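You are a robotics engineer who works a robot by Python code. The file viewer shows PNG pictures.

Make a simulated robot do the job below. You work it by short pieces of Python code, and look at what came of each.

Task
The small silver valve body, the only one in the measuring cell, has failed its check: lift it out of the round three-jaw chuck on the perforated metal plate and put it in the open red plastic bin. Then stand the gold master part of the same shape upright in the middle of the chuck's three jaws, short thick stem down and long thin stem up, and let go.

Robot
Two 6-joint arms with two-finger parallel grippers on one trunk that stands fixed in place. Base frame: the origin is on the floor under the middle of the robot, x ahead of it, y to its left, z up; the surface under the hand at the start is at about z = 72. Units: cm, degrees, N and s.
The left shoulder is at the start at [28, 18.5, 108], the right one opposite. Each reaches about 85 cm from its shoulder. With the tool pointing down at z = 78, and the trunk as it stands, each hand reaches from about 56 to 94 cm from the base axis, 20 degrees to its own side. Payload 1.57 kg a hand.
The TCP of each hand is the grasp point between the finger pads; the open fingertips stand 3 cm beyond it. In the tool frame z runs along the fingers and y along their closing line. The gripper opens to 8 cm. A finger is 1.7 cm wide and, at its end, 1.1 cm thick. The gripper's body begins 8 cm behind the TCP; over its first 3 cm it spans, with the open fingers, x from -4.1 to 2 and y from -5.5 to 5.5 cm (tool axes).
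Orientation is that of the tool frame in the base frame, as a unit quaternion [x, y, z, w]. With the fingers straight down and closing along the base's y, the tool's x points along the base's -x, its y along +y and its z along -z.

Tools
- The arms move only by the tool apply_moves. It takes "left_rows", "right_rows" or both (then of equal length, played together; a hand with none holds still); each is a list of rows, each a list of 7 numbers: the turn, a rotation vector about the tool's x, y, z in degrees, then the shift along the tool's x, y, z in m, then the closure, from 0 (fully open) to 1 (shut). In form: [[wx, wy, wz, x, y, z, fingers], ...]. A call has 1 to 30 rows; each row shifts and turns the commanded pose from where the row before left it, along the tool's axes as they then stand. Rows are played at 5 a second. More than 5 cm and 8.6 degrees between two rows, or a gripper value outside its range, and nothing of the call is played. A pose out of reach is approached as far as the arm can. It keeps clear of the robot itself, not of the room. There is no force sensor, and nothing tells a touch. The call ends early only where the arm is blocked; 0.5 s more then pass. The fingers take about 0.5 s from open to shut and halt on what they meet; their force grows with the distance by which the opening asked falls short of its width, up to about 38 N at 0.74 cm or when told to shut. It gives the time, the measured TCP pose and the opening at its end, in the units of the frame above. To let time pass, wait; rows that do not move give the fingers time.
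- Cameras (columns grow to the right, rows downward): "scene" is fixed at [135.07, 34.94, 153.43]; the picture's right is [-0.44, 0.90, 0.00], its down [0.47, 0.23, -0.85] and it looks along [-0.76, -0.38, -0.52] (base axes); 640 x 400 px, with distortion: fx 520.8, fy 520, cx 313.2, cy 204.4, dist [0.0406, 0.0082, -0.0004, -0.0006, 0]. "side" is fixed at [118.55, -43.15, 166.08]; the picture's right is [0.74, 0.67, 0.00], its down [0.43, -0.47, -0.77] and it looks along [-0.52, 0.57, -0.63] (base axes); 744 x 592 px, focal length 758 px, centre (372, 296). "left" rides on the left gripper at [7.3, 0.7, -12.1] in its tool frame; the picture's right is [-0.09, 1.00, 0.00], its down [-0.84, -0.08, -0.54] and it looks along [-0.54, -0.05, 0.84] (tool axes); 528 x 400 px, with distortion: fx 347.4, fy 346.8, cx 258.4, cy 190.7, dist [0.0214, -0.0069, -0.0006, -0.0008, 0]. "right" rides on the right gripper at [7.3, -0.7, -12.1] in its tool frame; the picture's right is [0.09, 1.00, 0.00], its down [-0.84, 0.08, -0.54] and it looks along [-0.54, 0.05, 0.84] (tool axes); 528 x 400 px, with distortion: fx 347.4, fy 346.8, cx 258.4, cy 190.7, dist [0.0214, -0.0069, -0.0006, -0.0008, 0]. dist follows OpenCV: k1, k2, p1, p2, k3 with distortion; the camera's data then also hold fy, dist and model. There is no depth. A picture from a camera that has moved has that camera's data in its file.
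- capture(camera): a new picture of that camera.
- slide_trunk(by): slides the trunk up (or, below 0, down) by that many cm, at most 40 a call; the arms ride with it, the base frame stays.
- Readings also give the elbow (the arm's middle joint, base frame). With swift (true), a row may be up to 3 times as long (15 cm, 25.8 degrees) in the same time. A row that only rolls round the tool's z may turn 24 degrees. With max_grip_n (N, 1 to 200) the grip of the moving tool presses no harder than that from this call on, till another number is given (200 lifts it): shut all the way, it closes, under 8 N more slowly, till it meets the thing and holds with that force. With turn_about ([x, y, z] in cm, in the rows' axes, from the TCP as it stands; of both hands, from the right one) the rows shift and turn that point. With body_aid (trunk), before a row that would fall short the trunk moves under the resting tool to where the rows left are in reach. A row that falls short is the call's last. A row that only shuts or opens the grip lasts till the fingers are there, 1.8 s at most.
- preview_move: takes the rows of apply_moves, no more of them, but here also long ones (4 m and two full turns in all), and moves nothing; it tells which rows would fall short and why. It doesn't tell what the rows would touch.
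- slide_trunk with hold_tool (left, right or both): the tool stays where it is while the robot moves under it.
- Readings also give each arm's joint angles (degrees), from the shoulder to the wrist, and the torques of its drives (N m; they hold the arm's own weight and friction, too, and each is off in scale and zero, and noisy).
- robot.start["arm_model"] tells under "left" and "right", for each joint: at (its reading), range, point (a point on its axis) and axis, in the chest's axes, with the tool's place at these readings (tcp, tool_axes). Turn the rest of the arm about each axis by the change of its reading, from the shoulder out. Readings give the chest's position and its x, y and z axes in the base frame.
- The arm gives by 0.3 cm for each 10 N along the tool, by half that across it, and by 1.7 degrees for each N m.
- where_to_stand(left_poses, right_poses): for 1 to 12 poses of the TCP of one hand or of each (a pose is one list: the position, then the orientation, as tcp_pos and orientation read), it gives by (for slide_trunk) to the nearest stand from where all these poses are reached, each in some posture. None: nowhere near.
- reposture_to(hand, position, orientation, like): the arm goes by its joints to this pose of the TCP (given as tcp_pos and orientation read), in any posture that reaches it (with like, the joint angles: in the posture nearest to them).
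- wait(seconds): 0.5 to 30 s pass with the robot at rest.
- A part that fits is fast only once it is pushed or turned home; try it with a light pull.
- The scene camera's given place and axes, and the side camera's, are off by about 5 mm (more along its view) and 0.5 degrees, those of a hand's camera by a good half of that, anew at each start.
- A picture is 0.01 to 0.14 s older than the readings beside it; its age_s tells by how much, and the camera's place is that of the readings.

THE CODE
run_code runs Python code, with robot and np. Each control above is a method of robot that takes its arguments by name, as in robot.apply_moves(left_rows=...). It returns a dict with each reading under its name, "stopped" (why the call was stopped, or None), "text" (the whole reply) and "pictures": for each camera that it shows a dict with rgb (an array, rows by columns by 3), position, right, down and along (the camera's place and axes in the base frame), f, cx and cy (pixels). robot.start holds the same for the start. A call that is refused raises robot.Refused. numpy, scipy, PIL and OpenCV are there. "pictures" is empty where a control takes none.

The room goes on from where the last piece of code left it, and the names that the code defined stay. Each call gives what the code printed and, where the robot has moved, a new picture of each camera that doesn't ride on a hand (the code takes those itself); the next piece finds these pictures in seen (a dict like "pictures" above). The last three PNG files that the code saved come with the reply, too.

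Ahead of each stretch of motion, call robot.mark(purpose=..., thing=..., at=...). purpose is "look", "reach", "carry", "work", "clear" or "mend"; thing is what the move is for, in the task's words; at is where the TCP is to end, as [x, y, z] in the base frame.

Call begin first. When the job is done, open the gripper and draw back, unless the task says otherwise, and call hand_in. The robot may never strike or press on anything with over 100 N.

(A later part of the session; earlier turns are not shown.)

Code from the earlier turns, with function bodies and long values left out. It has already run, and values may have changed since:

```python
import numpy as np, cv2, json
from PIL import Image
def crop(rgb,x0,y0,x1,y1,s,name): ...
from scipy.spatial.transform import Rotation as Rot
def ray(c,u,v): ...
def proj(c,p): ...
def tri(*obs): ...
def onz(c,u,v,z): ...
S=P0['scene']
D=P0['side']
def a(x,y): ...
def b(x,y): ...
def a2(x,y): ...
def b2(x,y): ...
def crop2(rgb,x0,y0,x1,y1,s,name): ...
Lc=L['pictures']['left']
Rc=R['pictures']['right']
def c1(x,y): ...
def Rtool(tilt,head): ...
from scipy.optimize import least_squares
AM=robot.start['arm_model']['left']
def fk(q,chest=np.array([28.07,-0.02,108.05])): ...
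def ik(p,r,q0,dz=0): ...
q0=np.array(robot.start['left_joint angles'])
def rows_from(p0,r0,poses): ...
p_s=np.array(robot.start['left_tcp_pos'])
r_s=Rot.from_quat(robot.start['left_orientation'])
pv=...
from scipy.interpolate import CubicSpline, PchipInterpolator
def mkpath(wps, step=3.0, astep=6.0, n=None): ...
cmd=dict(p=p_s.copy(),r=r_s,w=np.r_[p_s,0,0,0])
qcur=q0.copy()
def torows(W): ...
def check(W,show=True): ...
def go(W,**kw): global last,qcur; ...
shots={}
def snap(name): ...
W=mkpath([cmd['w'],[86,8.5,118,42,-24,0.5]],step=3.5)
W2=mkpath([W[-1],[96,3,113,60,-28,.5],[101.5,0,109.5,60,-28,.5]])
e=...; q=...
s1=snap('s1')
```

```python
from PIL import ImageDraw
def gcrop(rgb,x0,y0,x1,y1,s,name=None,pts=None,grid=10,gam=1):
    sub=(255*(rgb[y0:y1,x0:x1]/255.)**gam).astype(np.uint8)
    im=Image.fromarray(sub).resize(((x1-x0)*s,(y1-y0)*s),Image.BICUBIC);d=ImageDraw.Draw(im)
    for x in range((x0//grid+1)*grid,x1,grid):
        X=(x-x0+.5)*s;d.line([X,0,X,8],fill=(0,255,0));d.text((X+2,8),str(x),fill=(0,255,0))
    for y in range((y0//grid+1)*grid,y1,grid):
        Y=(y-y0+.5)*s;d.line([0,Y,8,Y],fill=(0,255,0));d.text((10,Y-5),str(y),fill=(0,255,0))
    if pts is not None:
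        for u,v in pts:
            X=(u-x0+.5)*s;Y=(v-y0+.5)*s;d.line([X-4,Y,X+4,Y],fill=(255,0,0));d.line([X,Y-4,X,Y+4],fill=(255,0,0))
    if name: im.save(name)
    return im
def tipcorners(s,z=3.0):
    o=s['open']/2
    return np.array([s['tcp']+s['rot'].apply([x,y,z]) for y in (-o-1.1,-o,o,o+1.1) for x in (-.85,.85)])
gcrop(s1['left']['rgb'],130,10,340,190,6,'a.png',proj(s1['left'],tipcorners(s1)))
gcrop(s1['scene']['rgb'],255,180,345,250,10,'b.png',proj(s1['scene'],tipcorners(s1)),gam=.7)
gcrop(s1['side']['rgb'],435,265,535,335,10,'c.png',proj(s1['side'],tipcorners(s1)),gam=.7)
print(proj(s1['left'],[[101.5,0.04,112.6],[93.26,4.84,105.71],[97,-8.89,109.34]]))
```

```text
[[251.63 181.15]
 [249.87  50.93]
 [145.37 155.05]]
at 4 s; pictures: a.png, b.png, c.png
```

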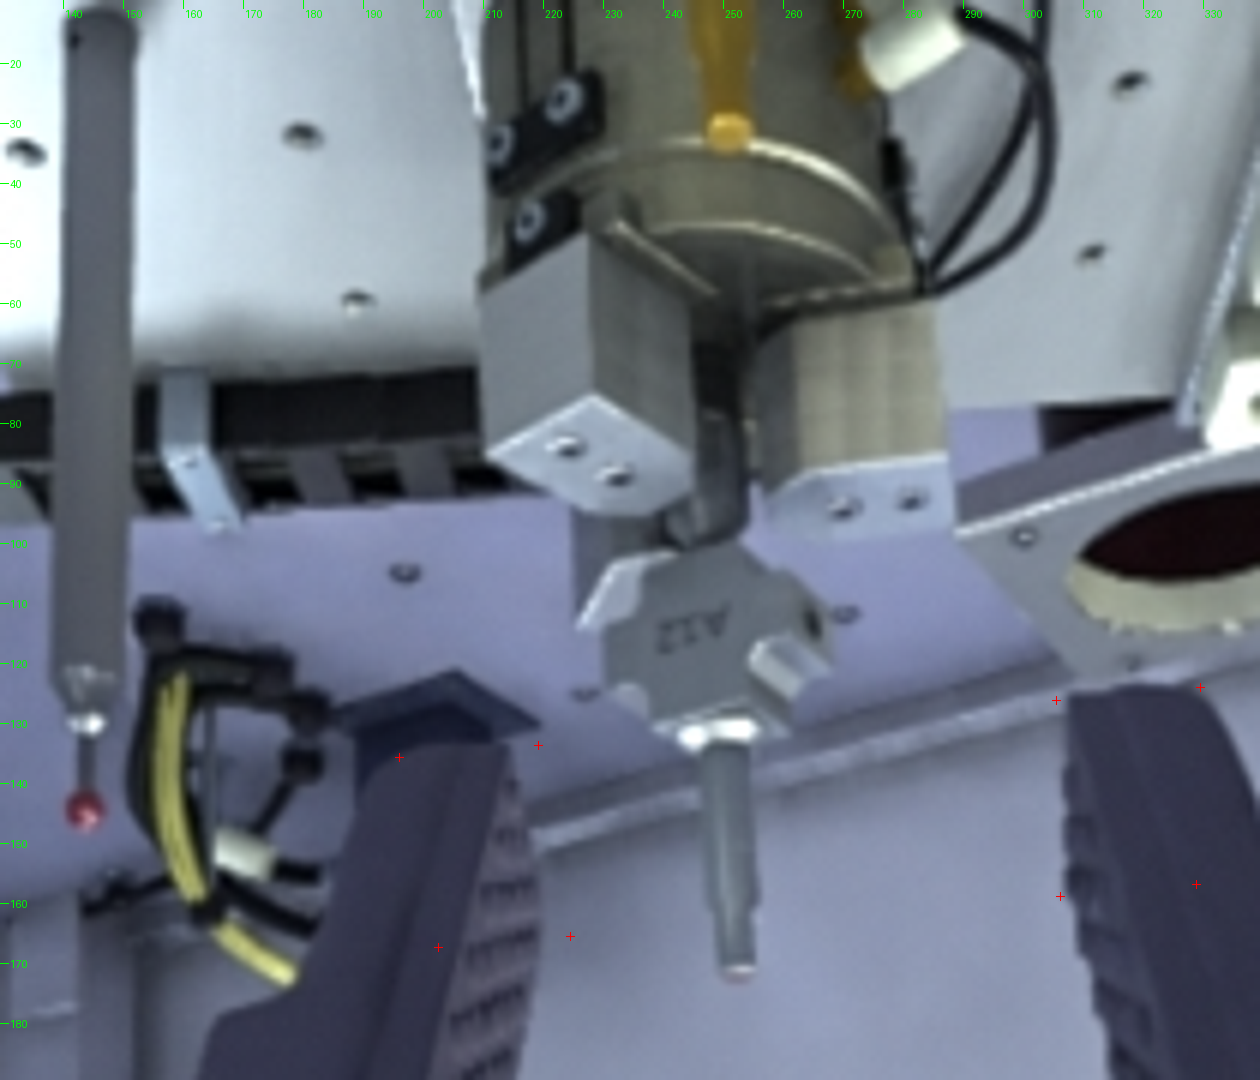

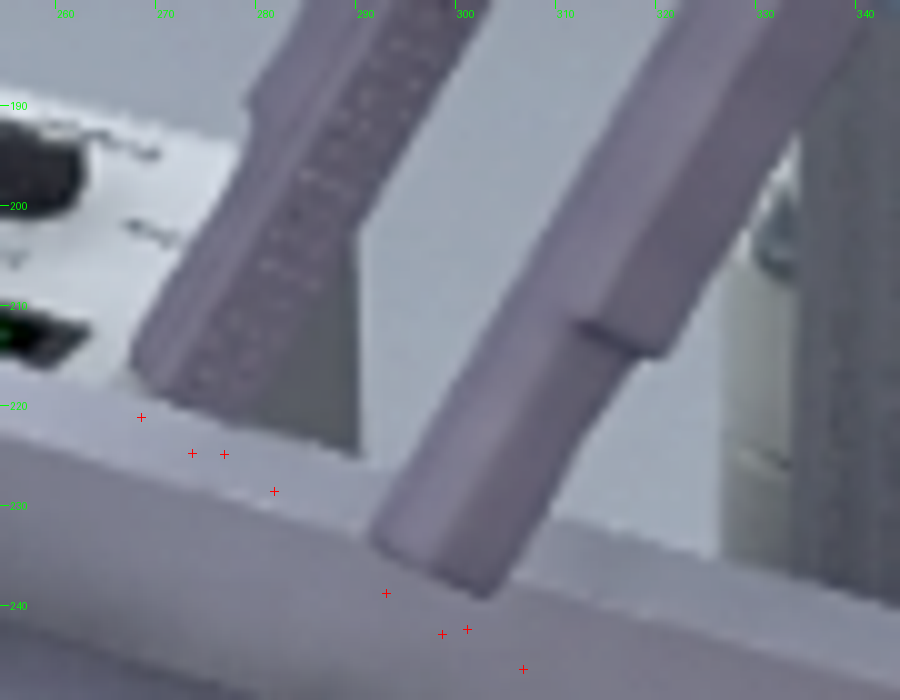

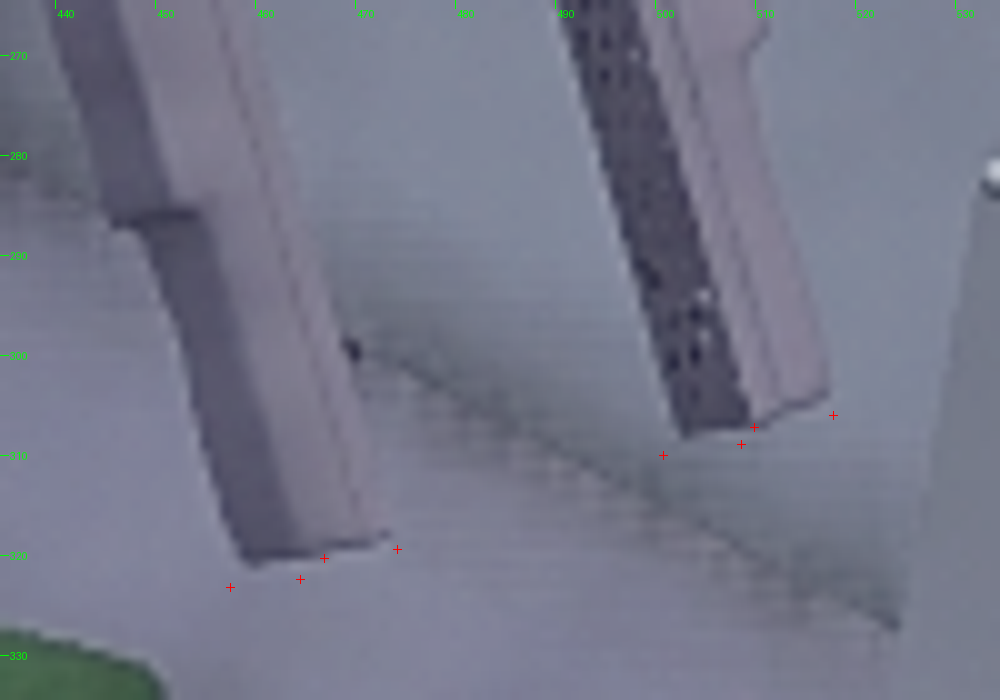

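```python
def corr(c,x):
    B=np.stack([c['right'],c['down'],c['along']],1).astype(float)
    U,_,Vt=np.linalg.svd(B);B=U@Vt
    B2=B@Rot.from_rotvec(np.radians(x[3:])).as_matrix()
    d=dict(c);d.update(position=np.array(c['position'])+B@x[:3],right=B2[:,0],down=B2[:,1],along=B2[:,2]);return d
CAM={'scene':0,'side':1,'left':2,'right':3}
obs=[]  # (name, camname, camdict, u, v, sigma)
def add(n,k,t,sig=.5): obs.append((n,k,t[0],t[1],t[2],sig))
l1=s1['left']
for n,sa,sb,l,l0 in [('stip',(363,240),(692,265),(252.2,171.5),None),('gtip',(753,301),(421,133),(251,31.5),(351,580)),('ruby',(222,128),(172,546),(143.6,144.3),None),
    ('jA2',(465,376),(473,444),(224.2,84),(177,718)),('jA1',None,(526,468),(232,88.8),(200,743)),('jB1',(456,517),(722,470),(270,94),None),('jB2',(481,541),(765,448),(281,92.8),None),
    ('jC2',(267,497),(659,668),None,None),('jC1',(314,488),(650,617),None,None),('blk1',(935,467),(348,200),None,(531,213)),('blk2',(815,645),(595,360),None,(587,402)),('blk3',None,(170,378),None,(260,236))]:
    if sa: add(n,'scene',a(*sa))
    if sb: add(n,'side',b(*sb))
    if l: add(n,'left',(l1,*l))
    if l0: add(n,'left',c1(*l0),.7)
add('bin1','scene',a2(157,358),1);add('bin1','side',b2(243,738),1);add('bin1','left',(Lc,80,80),1.5);add('bin1','right',(Rc,886-528,70),1.5)
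add('bin2','scene',a2(420,610),1);add('bin2','side',b2(722,598),1);add('bin2','left',(Lc,149,105),1.5);add('bin2','right',(Rc,942-528,113),1.5)
add('bin3','scene',a2(665,120),1);add('bin3','side',b2(90,210),1);add('bin4','scene',a2(938,322),1);add('bin4','side',b2(520,105),1)
add('binb1','scene',a2(180,608),1);add('binb1','side',b2(290,945),1);add('binb2','scene',a2(420,845),1);add('binb2','side',b2(720,820),1)
known=[] # (camname, cam, 3D point, u, v, sigma)
def tp(s,v): return s['tcp']+s['rot'].apply(v)
known+=[('scene',S,tp(s1,[0,2.55,3]),297.35,236.35,1),('side',D,tp(s1,[0,-2.55,3]),466.35,319.8,1),('side',D,tp(s1,[0,2.55,3]),510.2,306.15,1),
        ('left',l1,tp(s1,[.7,-2.1,3]),214.3,133.2,3),('left',l1,tp(s1,[.7,2.1,3]),307.5,125.2,3)]
def BA(verbose=True):
    global X,PT
    names=sorted({o[0] for o in obs})
    p0=np.array([tri(*[(o[2],o[3],o[4]) for o in obs if o[0]==n])[0] for n in names])
    sig=np.r_[[.4,.4,.7,.4,.4,.4]*2,[.2,.2,.3,.25,.25,.25]*2]
    def f(x):
        c=x[:24].reshape(4,6);P=x[24:].reshape(-1,3);r=[]
        for n,k,cam,u,v,s in obs: r+=list((proj(corr(cam,c[CAM[k]]),P[names.index(n)])[0]-[u,v])/s)
        for k,cam,p,u,v,s in known: r+=list((proj(corr(cam,c[CAM[k]]),p)[0]-[u,v])/s)
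        return np.r_[r,x[:24]/sig]
    s=least_squares(f,np.r_[np.zeros(24),p0.ravel()],loss='soft_l1',f_scale=2)
    X=s.x[:24].reshape(4,6);PT=dict(zip(names,s.x[24:].reshape(-1,3)))
    C=np.linalg.inv(s.jac.T@s.jac);sd=np.sqrt(np.diag(C))[24:].reshape(-1,3)
    if verbose:
        print(X)
        for n,e in zip(names,sd): print(n,PT[n],e)
        r=s.fun[:-24].reshape(-1,2)
        for o,e in zip([o[:2] for o in obs]+[('known',k[0]) for k in known],r):
            if np.abs(e).max()>1.2: print('res',o,e)
BA()
```

```text
[[ 0.08  0.34 -1.02 -0.35  0.3   0.15]
 [-0.02  0.02 -0.59 -0.08 -0.14  0.18]
 [ 0.08  0.06  0.23 -0.19 -0.04  0.07]
 [ 0.17  0.09  0.03 -0.13  0.25  0.1 ]]
bin1 [61.6  -6.58 80.31] [0.21 0.19 0.32]
bin2 [67.19  3.87 80.6 ] [0.19 0.17 0.29]
bin3 [46.07  1.76 80.62] [0.41 0.23 0.46]
bin4 [51.64 11.82 80.87] [0.37 0.23 0.42]
binb1 [61.51 -6.02 71.6 ] [0.34 0.22 0.47]
binb2 [66.7   3.67 71.72] [0.31 0.21 0.44]
blk1 [89.67  8.57 96.65] [0.11 0.1  0.15]
blk2 [96.5   8.62 96.54] [0.12 0.1  0.15]
blk3 [89.74  1.7  96.63] [0.12 0.12 0.16]
gtip [ 93.11   5.16 104.62] [0.09 0.08 0.1 ]
jA1 [ 99.35  -0.24 104.15] [0.11 0.1  0.12]
jA2 [ 98.28  -0.45 104.15] [0.11 0.09 0.11]
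jB1 [102.23   2.32 104.12] [0.12 0.09 0.12]
jB2 [102.59   3.34 104.14] [0.12 0.09 0.12]
jC1 [102.99  -1.47 104.12] [0.13 0.11 0.13]
jC2 [103.71  -2.31 104.13] [0.13 0.11 0.13]
ruby [ 96.93  -8.87 108.45] [0.11 0.12 0.1 ]
stip [101.55   0.19 111.82] [0.11 0.09 0.09]
res ('bin1', 'right') [3.   2.12]
at 4 s; pictures: none, as the robot has not moved
```

```python
def CC(k,c): return corr(c,X[CAM[k]])
def zon(c,u,v,xy):
    o,r=ray(c,u,v);t=(np.array(xy)-o[:2])@r[:2]/(r[:2]@r[:2]);return o+t*r
for v in (161,133,128,101): print(v,zon(CC('left',l1),251,v,[101.54,.19]))
G=np.array([101.54,0.19,109.85]);ax=Rtool(60,-28).apply([0,0,1])
W=mkpath([cmd['w'],[*(G-5*ax+[0,0,.7]),58,-28,.5],[*G,60,-28,.5]],step=2.2,astep=4)
check(W)
```

```text
161 [101.52   0.15 110.81]
133 [101.59   0.29 107.96]
128 [101.61   0.32 107.43]
101 [101.68   0.46 104.53]
[ 86.3   8.3 117.9  42.6 -24.2   0.5] [ -5.  21.  -0.  81.  21.  38. -31.] 0.0
[ 87.3   7.8 117.7  44.4 -24.7   0.5] [ -5.  23.  -0.  81.  23.  36. -33.] 0.0
[ 88.8   7.  117.3  47.  -25.5   0.5] [ -6.  25.  -0.  79.  27.  33. -37.] 0.0
[ 90.5   6.1 116.7  49.6 -26.2   0.5] [ -6.  27.  -0.  78.  31.  31. -41.] 0.0
[ 92.    5.3 116.1  51.9 -26.8   0.5] [ -6.  30.  -0.  76.  36.  28. -45.] 0.0
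[ 93.6   4.4 115.4  53.9 -27.3   0.5] [ -7.  33.   0.  74.  40.  26. -50.] 0.0
[ 95.1   3.6 114.6  55.7 -27.7   0.5] [ -7.  36.   0.  72.  44.  25. -53.] 0.0
[ 96.5   2.9 113.8  57.1 -27.9   0.5] [ -7.  39.  -0.  69.  46.  24. -55.] 0.0
[ 97.9   2.1 112.9  58.2 -28.    0.5] [ -8.  42.  -0.  65.  48.  23. -56.] 0.0
[ 99.3   1.4 111.9  59.  -28.    0.5] [ -8.  45.   0.  62.  48.  23. -56.] 0.0
[100.5   0.7 110.8  59.7 -28.    0.5] [ -9.  49.   0.  58.  48.  22. -56.] 0.0
[101.3   0.3 110.1  59.9 -28.    0.5] [ -9.  51.   0.  55.  48.  22. -55.] 0.0
[101.5   0.2 109.8  60.  -28.    0.5] [ -9.  52.   0.  54.  47.  22. -55.] 0.0
13 max step 1.9132232132963067 2.7559877903027896
every row is in reach
at 4 s; pictures: scene, side
```

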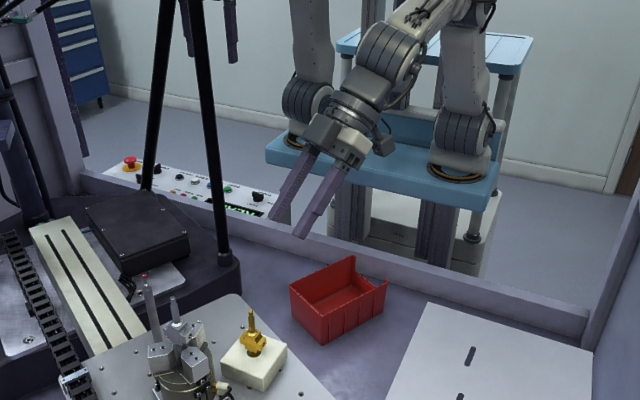

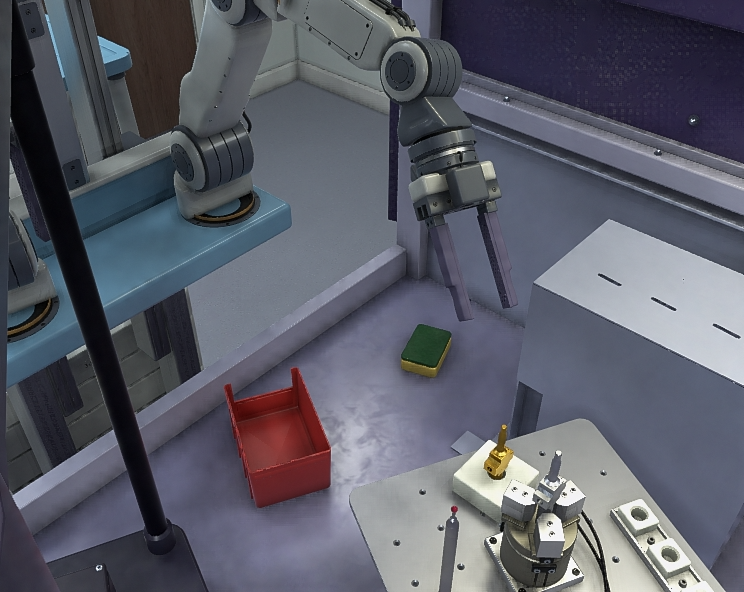

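```python
robot.mark(purpose='reach',thing='silver valve body',at=G.tolist())
go(W)
s2=snap('s2')
pts=[PT['stip'],s2['tcp']]
crop2(s2['left']['rgb'],0,0,528,400,2,'a.png')
gcrop(s2['scene']['rgb'],135,270,235,380,9,'b.png',proj(CC('scene',S),list(tipcorners(s2))+pts),gam=.8)
gcrop(s2['side']['rgb'],495,420,605,540,9,'c.png',proj(CC('side',D),list(tipcorners(s2))+pts),gam=.8)
print(proj(CC('left',s2['left']),pts))
```

```text
stopped None t 6.7 tcp [101.8, 0.47, 109.99] err [0.26 0.28 0.14] rot err [-0.15  0.2   0.09] open 4.01
q [-8.9, 52.3, 0.0, 52.5, 45.8, 23.3, -53.0] tq [0.15, -20.24, -0.1, -9.35, 0.24, -0.69, 0.08] chest [28.07, -0.02, 108.05]
[[255.52 224.84]
 [261.   178.5 ]]
at 7 s; pictures: scene, side, a.png, b.png, c.png
```

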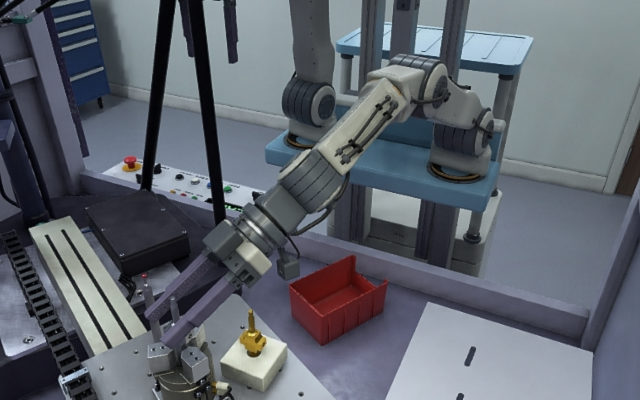

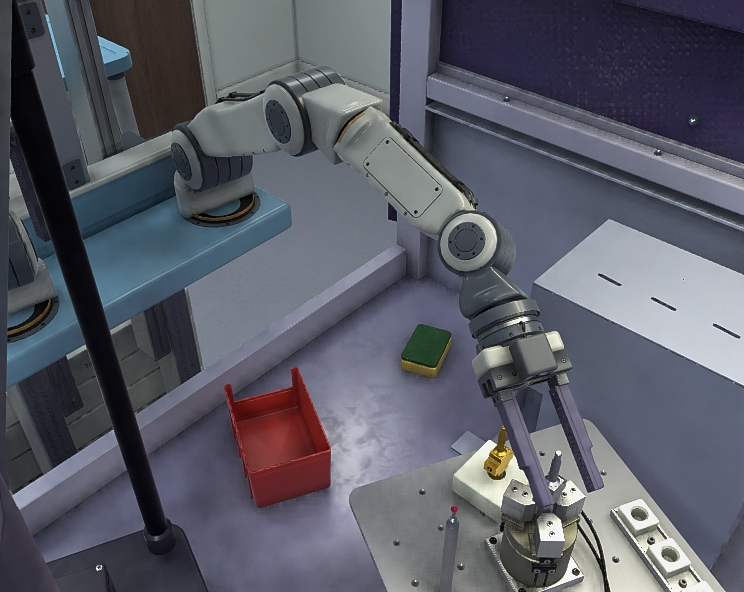

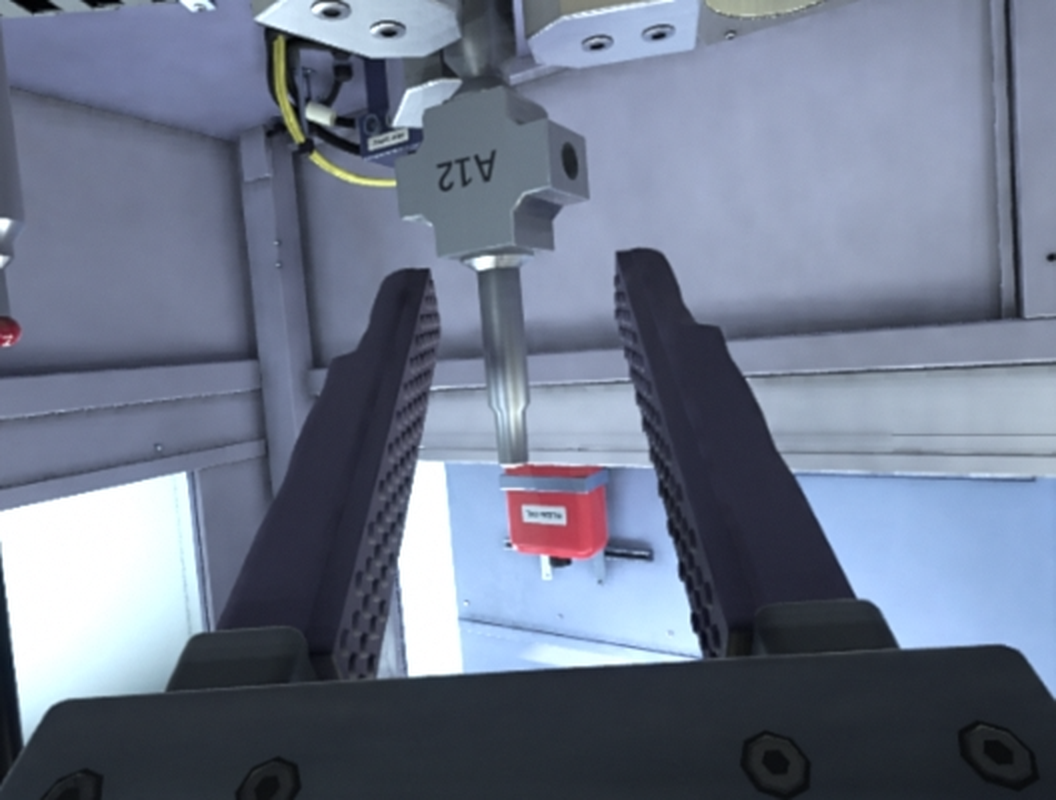

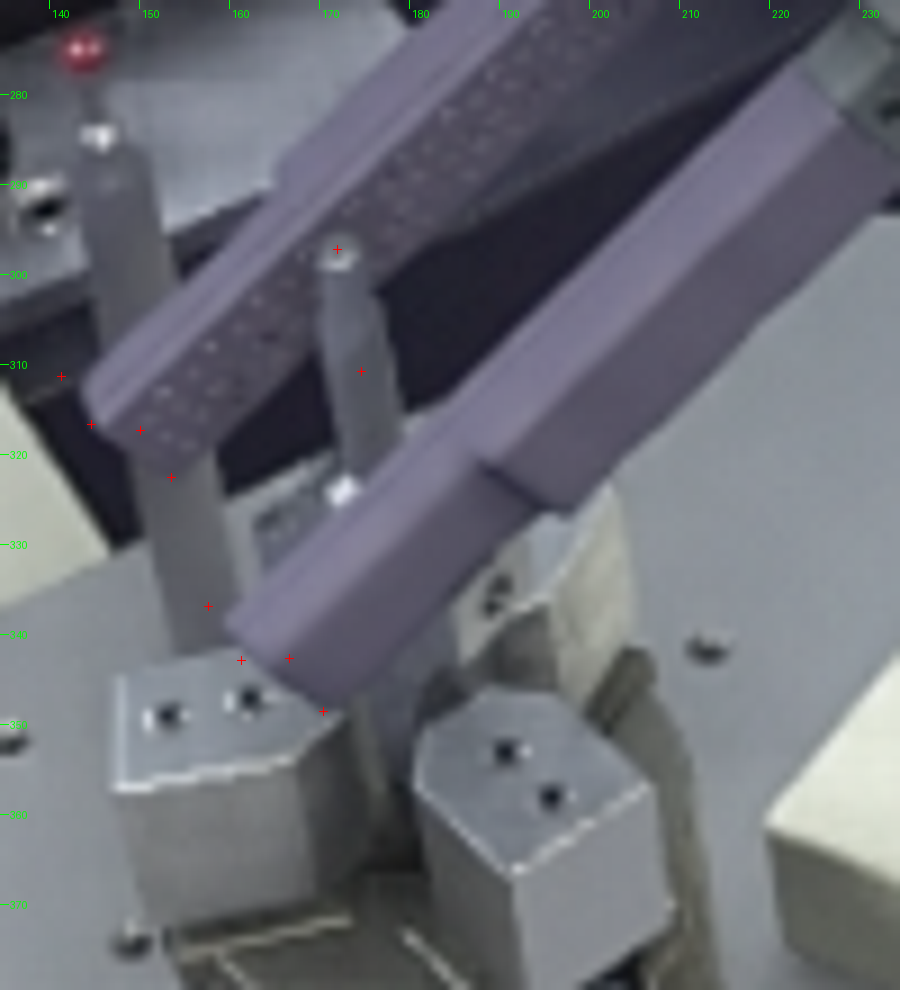

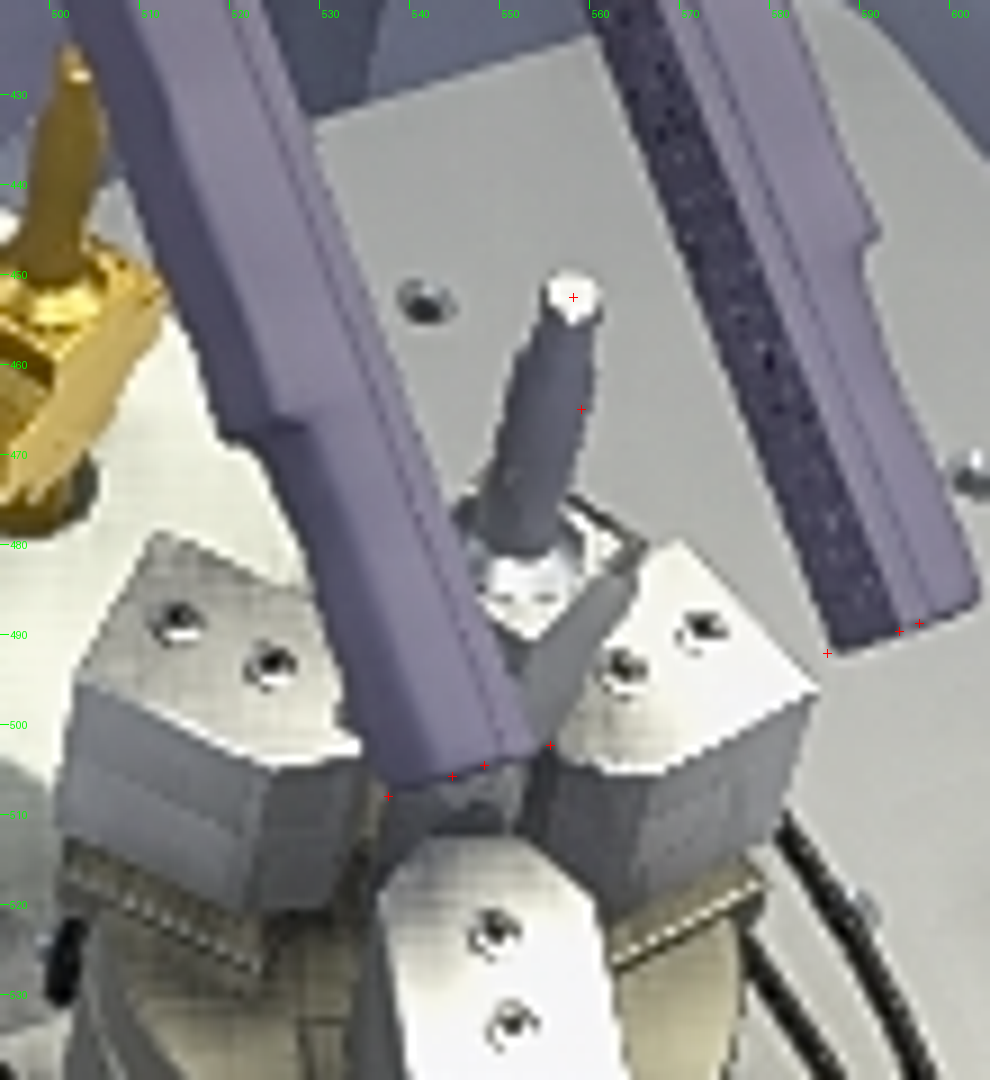

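```python
gcrop(s2['left']['rgb'],150,0,360,150,6,'a.png',proj(CC('left',s2['left']),[PT[k] for k in ('jA1','jA2','jB1','jB2','jC1','jC2')]))
gcrop(s2['left']['rgb'],190,115,340,250,8,'b.png',proj(CC('left',s2['left']),[PT['stip'],s2['tcp']]))
print(fk(last['left_joint angles'])[0], fk(q0)[0])
```

```text
[101.81   0.48 110.06] [ 55.31  24.57 128.77]
at 7 s; pictures: a.png, b.png
```

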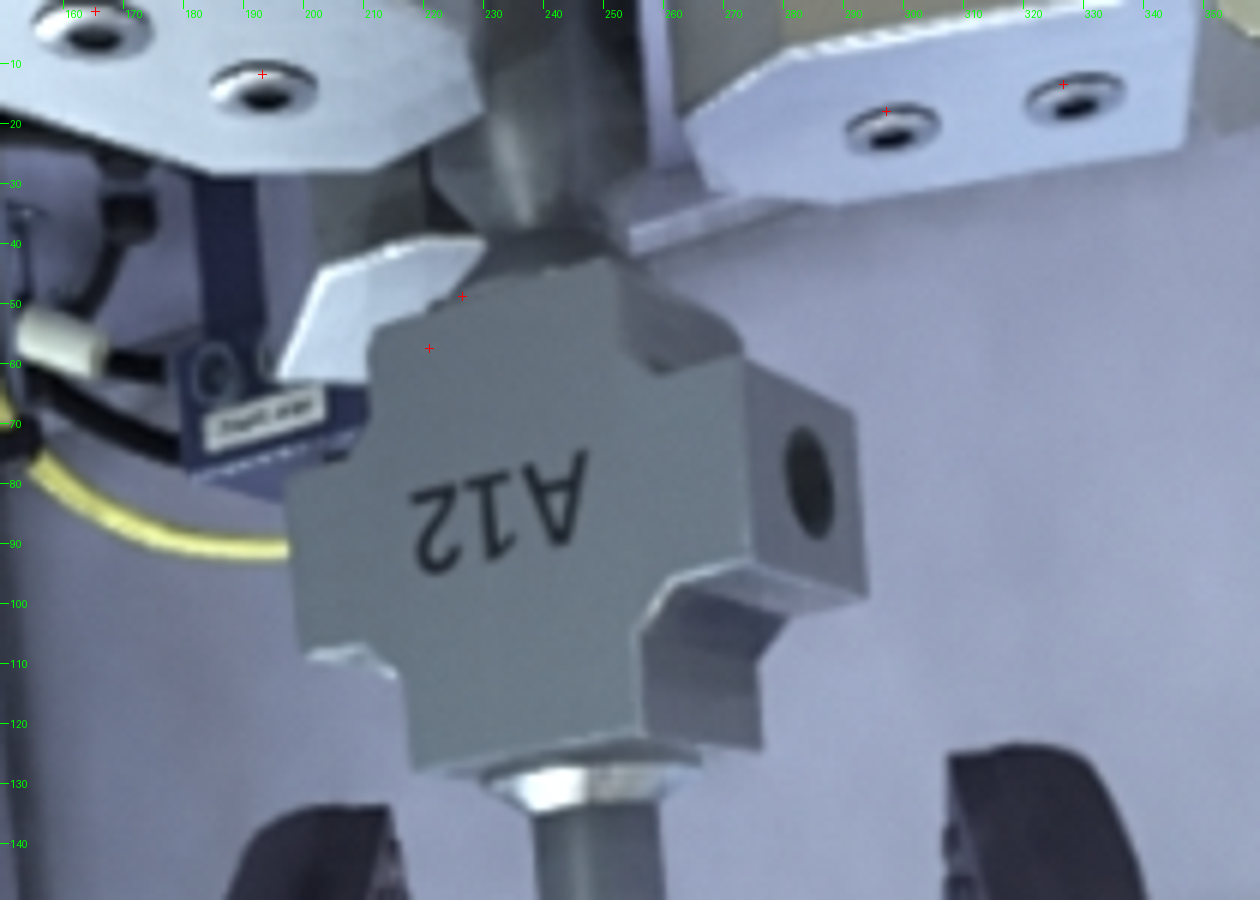

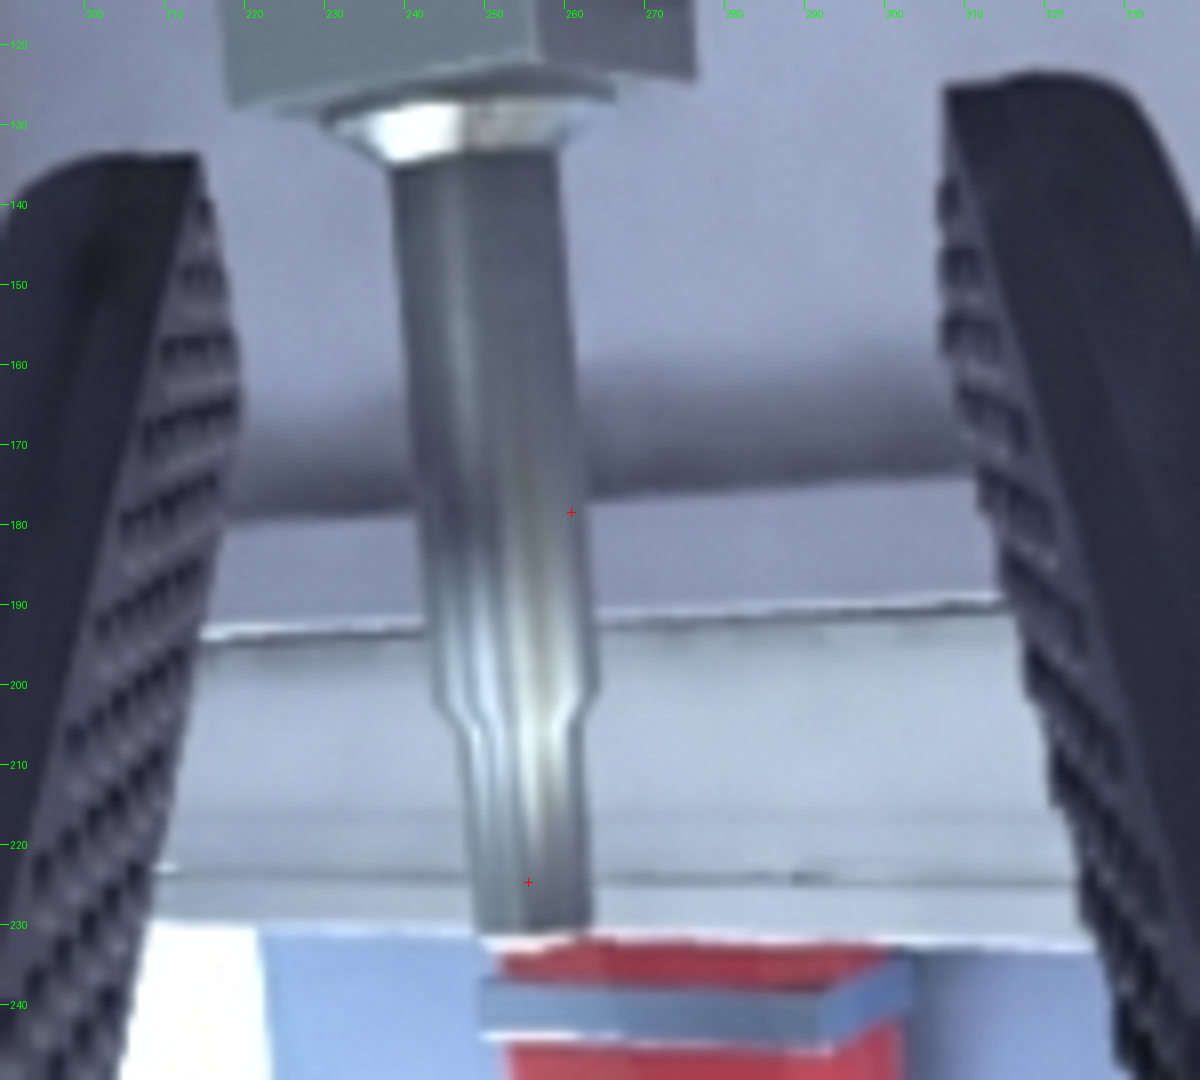

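```python
l2=s2['left']
for n,u,v in [('stip',256.3,232),('jA2',165,4.3),('jA1',193.5,14.2),('jB1',298.3,20.8),('jB2',328.7,15.7),('ruby',3,165.5)]: add(n,'left',(l2,u,v),1.5)
known+=[('side',D,tp(s2,[0,-2.55,3]),546.3,505,1),('side',D,tp(s2,[0,2.55,3]),595.3,489.6,1),('scene',S,tp(s2,[0,2.55,3]),165.7,343.2,1)]
BA()
print(proj(CC('left',l2),[tp(s2,[.7,0,3]),s2['tcp']]))
lat=Rtool(60,-28).apply([0,1,0])
G2=cmd['p']-0.40*lat
W=np.array([[*(cmd['p']-0.25*lat),60,-28,.62],[*G2,60,-28,.75],[*G2,60,-28,1.0]])
robot.mark(purpose='reach',thing='silver valve body',at=[101.55,0.19,109.9])
go(W,max_grip_n=25)
s3=snap('s3')
crop2(s3['left']['rgb'],0,0,528,400,2,'a.png')
gcrop(s3['scene']['rgb'],135,270,235,380,9,'b.png',gam=.8)
gcrop(s3['side']['rgb'],495,420,605,540,9,'c.png',gam=.8)
```

```text
[[ 0.01  0.2  -0.96 -0.45  0.32  0.25]
 [-0.08  0.   -0.43 -0.12 -0.07  0.08]
 [ 0.04 -0.07  0.41 -0.52 -0.01  0.2 ]
 [ 0.17  0.13  0.05 -0.21  0.25  0.13]]
bin1 [61.8  -6.52 80.37] [0.2  0.16 0.28]
bin2 [67.38  3.89 80.68] [0.17 0.15 0.25]
bin3 [46.28  1.79 80.65] [0.39 0.22 0.43]
bin4 [51.84 11.82 80.91] [0.35 0.22 0.39]
binb1 [61.73 -5.98 71.71] [0.32 0.2  0.43]
binb2 [66.91  3.68 71.84] [0.29 0.2  0.4 ]
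blk1 [89.77  8.55 96.76] [0.09 0.08 0.11]
blk2 [96.59  8.58 96.67] [0.08 0.08 0.1 ]
blk3 [89.83  1.69 96.73] [0.09 0.1  0.13]
gtip [ 93.17   5.13 104.71] [0.06 0.06 0.07]
jA1 [ 99.4   -0.26 104.25] [0.06 0.07 0.07]
jA2 [ 98.33  -0.47 104.25] [0.06 0.06 0.07]
jB1 [102.28   2.28 104.24] [0.06 0.06 0.07]
jB2 [102.63   3.3  104.25] [0.06 0.06 0.07]
jC1 [103.03  -1.49 104.24] [0.07 0.08 0.09]
jC2 [103.75  -2.33 104.25] [0.07 0.08 0.1 ]
ruby [ 97.    -8.85 108.54] [0.06 0.07 0.07]
stip [101.57   0.16 111.93] [0.06 0.06 0.07]
res ('bin1', 'right') [3.09 2.42]
res ('stip', 'left') [-0.04 -1.99]
[[259.67 132.1 ]
 [261.86 179.64]]
stopped None t 8.4 tcp [101.41, 0.03, 109.91] err [0.06 0.19 0.06] rot err [-0.15  0.2   0.09] open 0.73
q [-9.3, 51.7, 0.0, 53.9, 46.6, 22.5, -53.8] tq [1.25, -20.64, -0.16, -8.38, 0.3, -0.8, 0.01] chest [28.07, -0.02, 108.05]
at 8 s; pictures: scene, side, a.png, b.png, c.png
```

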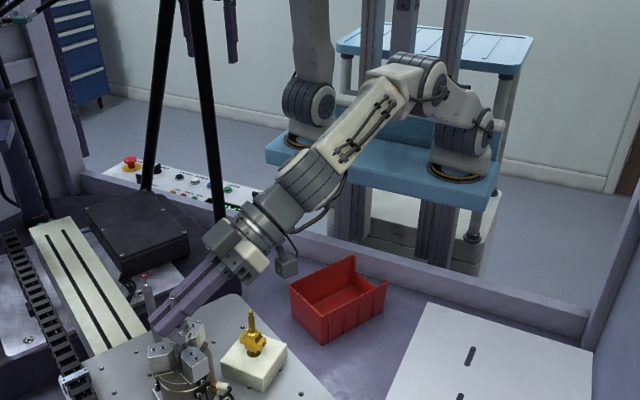

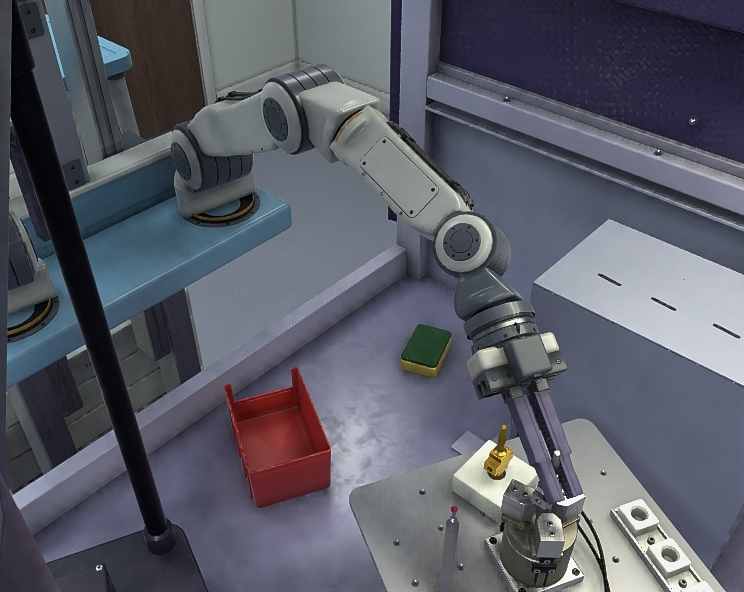

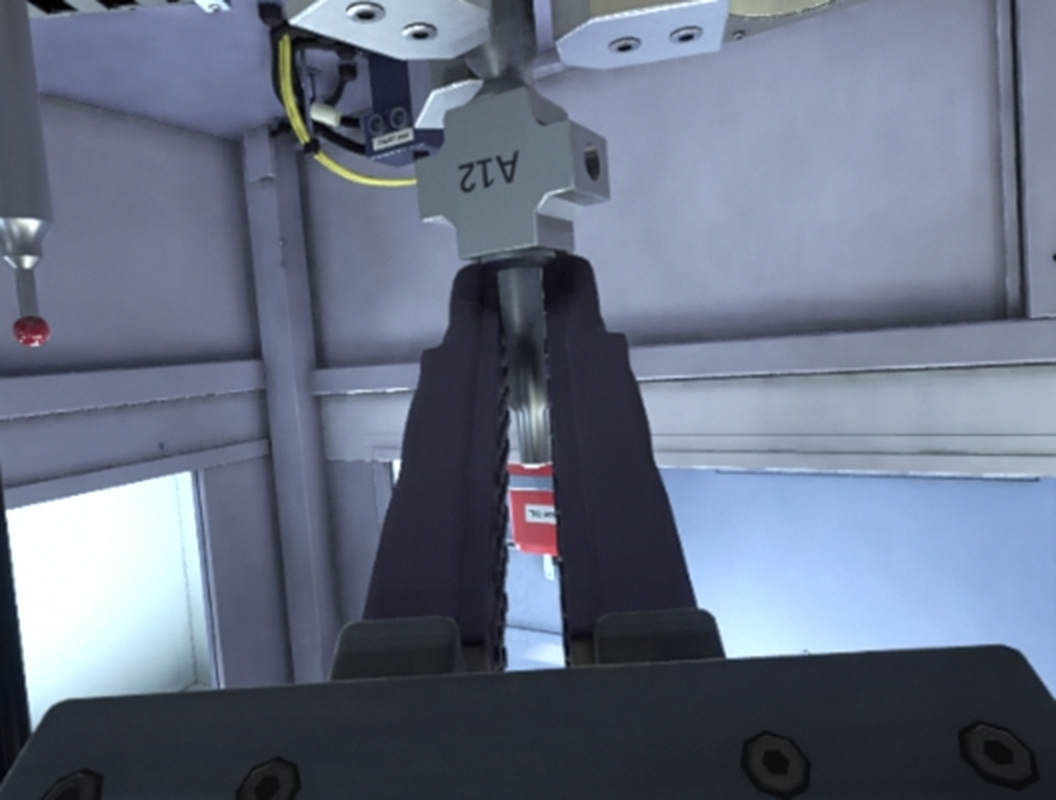

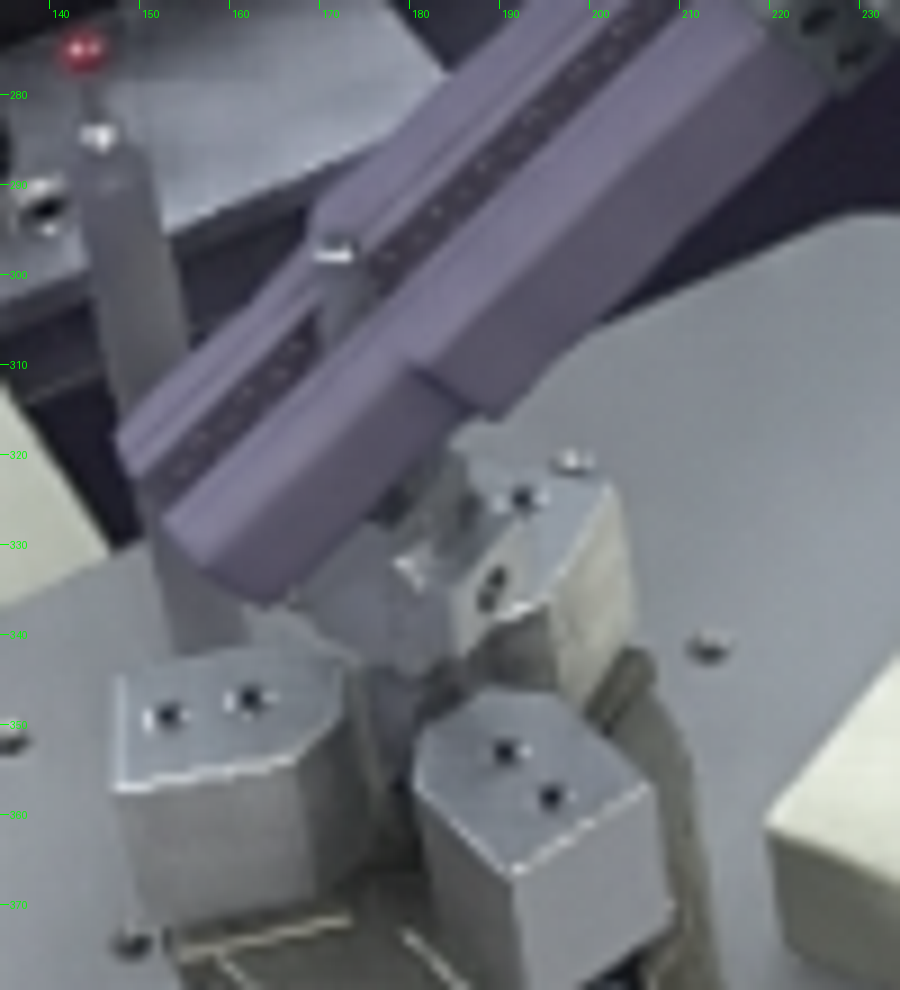

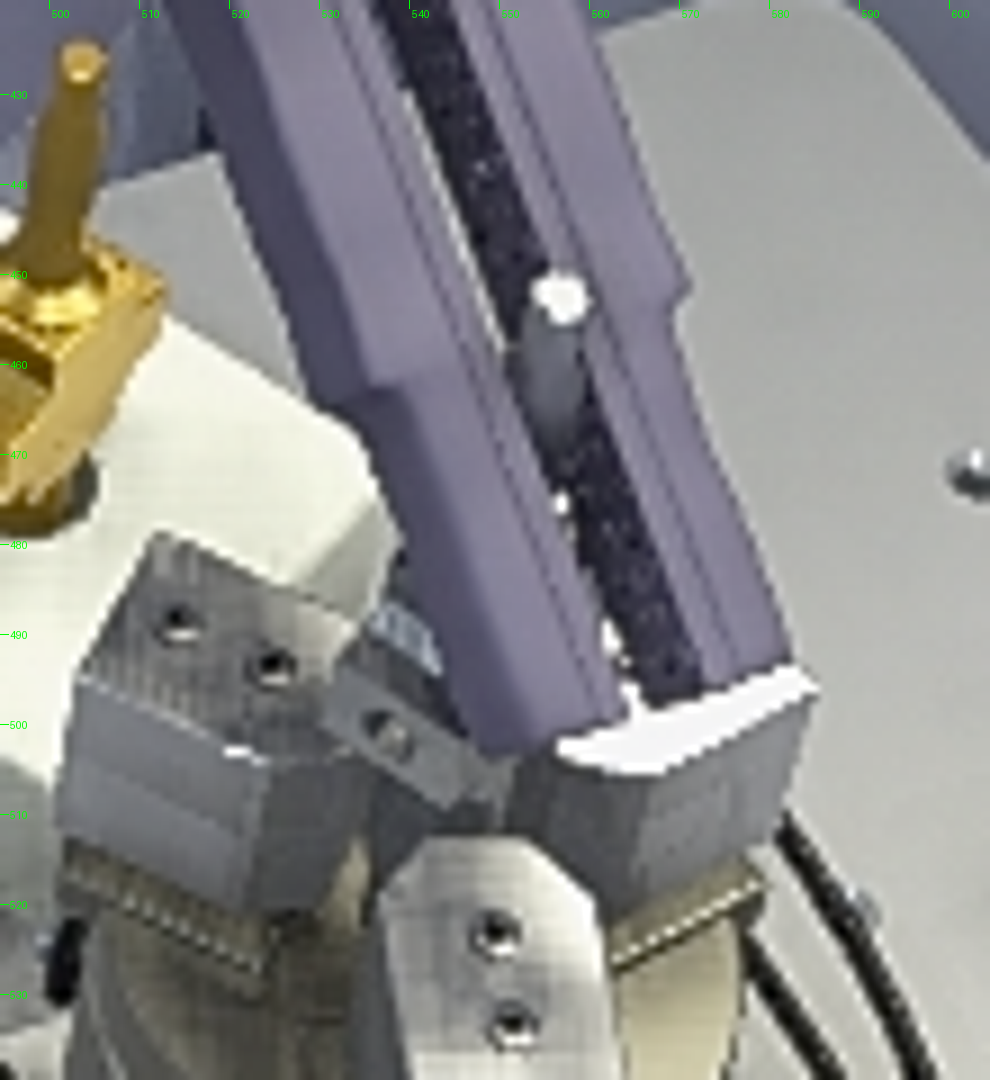

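```python
w0=cmd['w'].copy()
W=np.array([w0+[0.05*min(1,dz),0.08*min(1,dz),dz,0,0,0] for dz in (0.3,1.0,2.0,3.1,4.1,4.6)])
check(W,False)
robot.mark(purpose='carry',thing='silver valve body',at=[58,2.5,79])
go(W)
s4=snap('s4')
crop2(s4['left']['rgb'],0,0,528,400,2,'a.png')
gcrop(s4['scene']['rgb'],125,240,235,380,8,'b.png',gam=.8)
gcrop(s4['side']['rgb'],495,395,615,540,8,'c.png',gam=.8)
```

```text
6 max step 1.0999999999999945 0.0
every row is in reach
stopped None t 10.0 tcp [101.63, 0.0, 114.47] err [0.23 0.08 0.02] rot err [-0.15  0.2   0.09] open 0.73
q [-9.2, 51.1, 0.0, 46.1, 35.3, 28.9, -41.3] tq [0.76, -20.45, 0.03, -9.67, 0.23, -0.95, 0.08] chest [28.07, -0.02, 108.05]
at 10 s; pictures: scene, side, a.png, b.png, c.png
```

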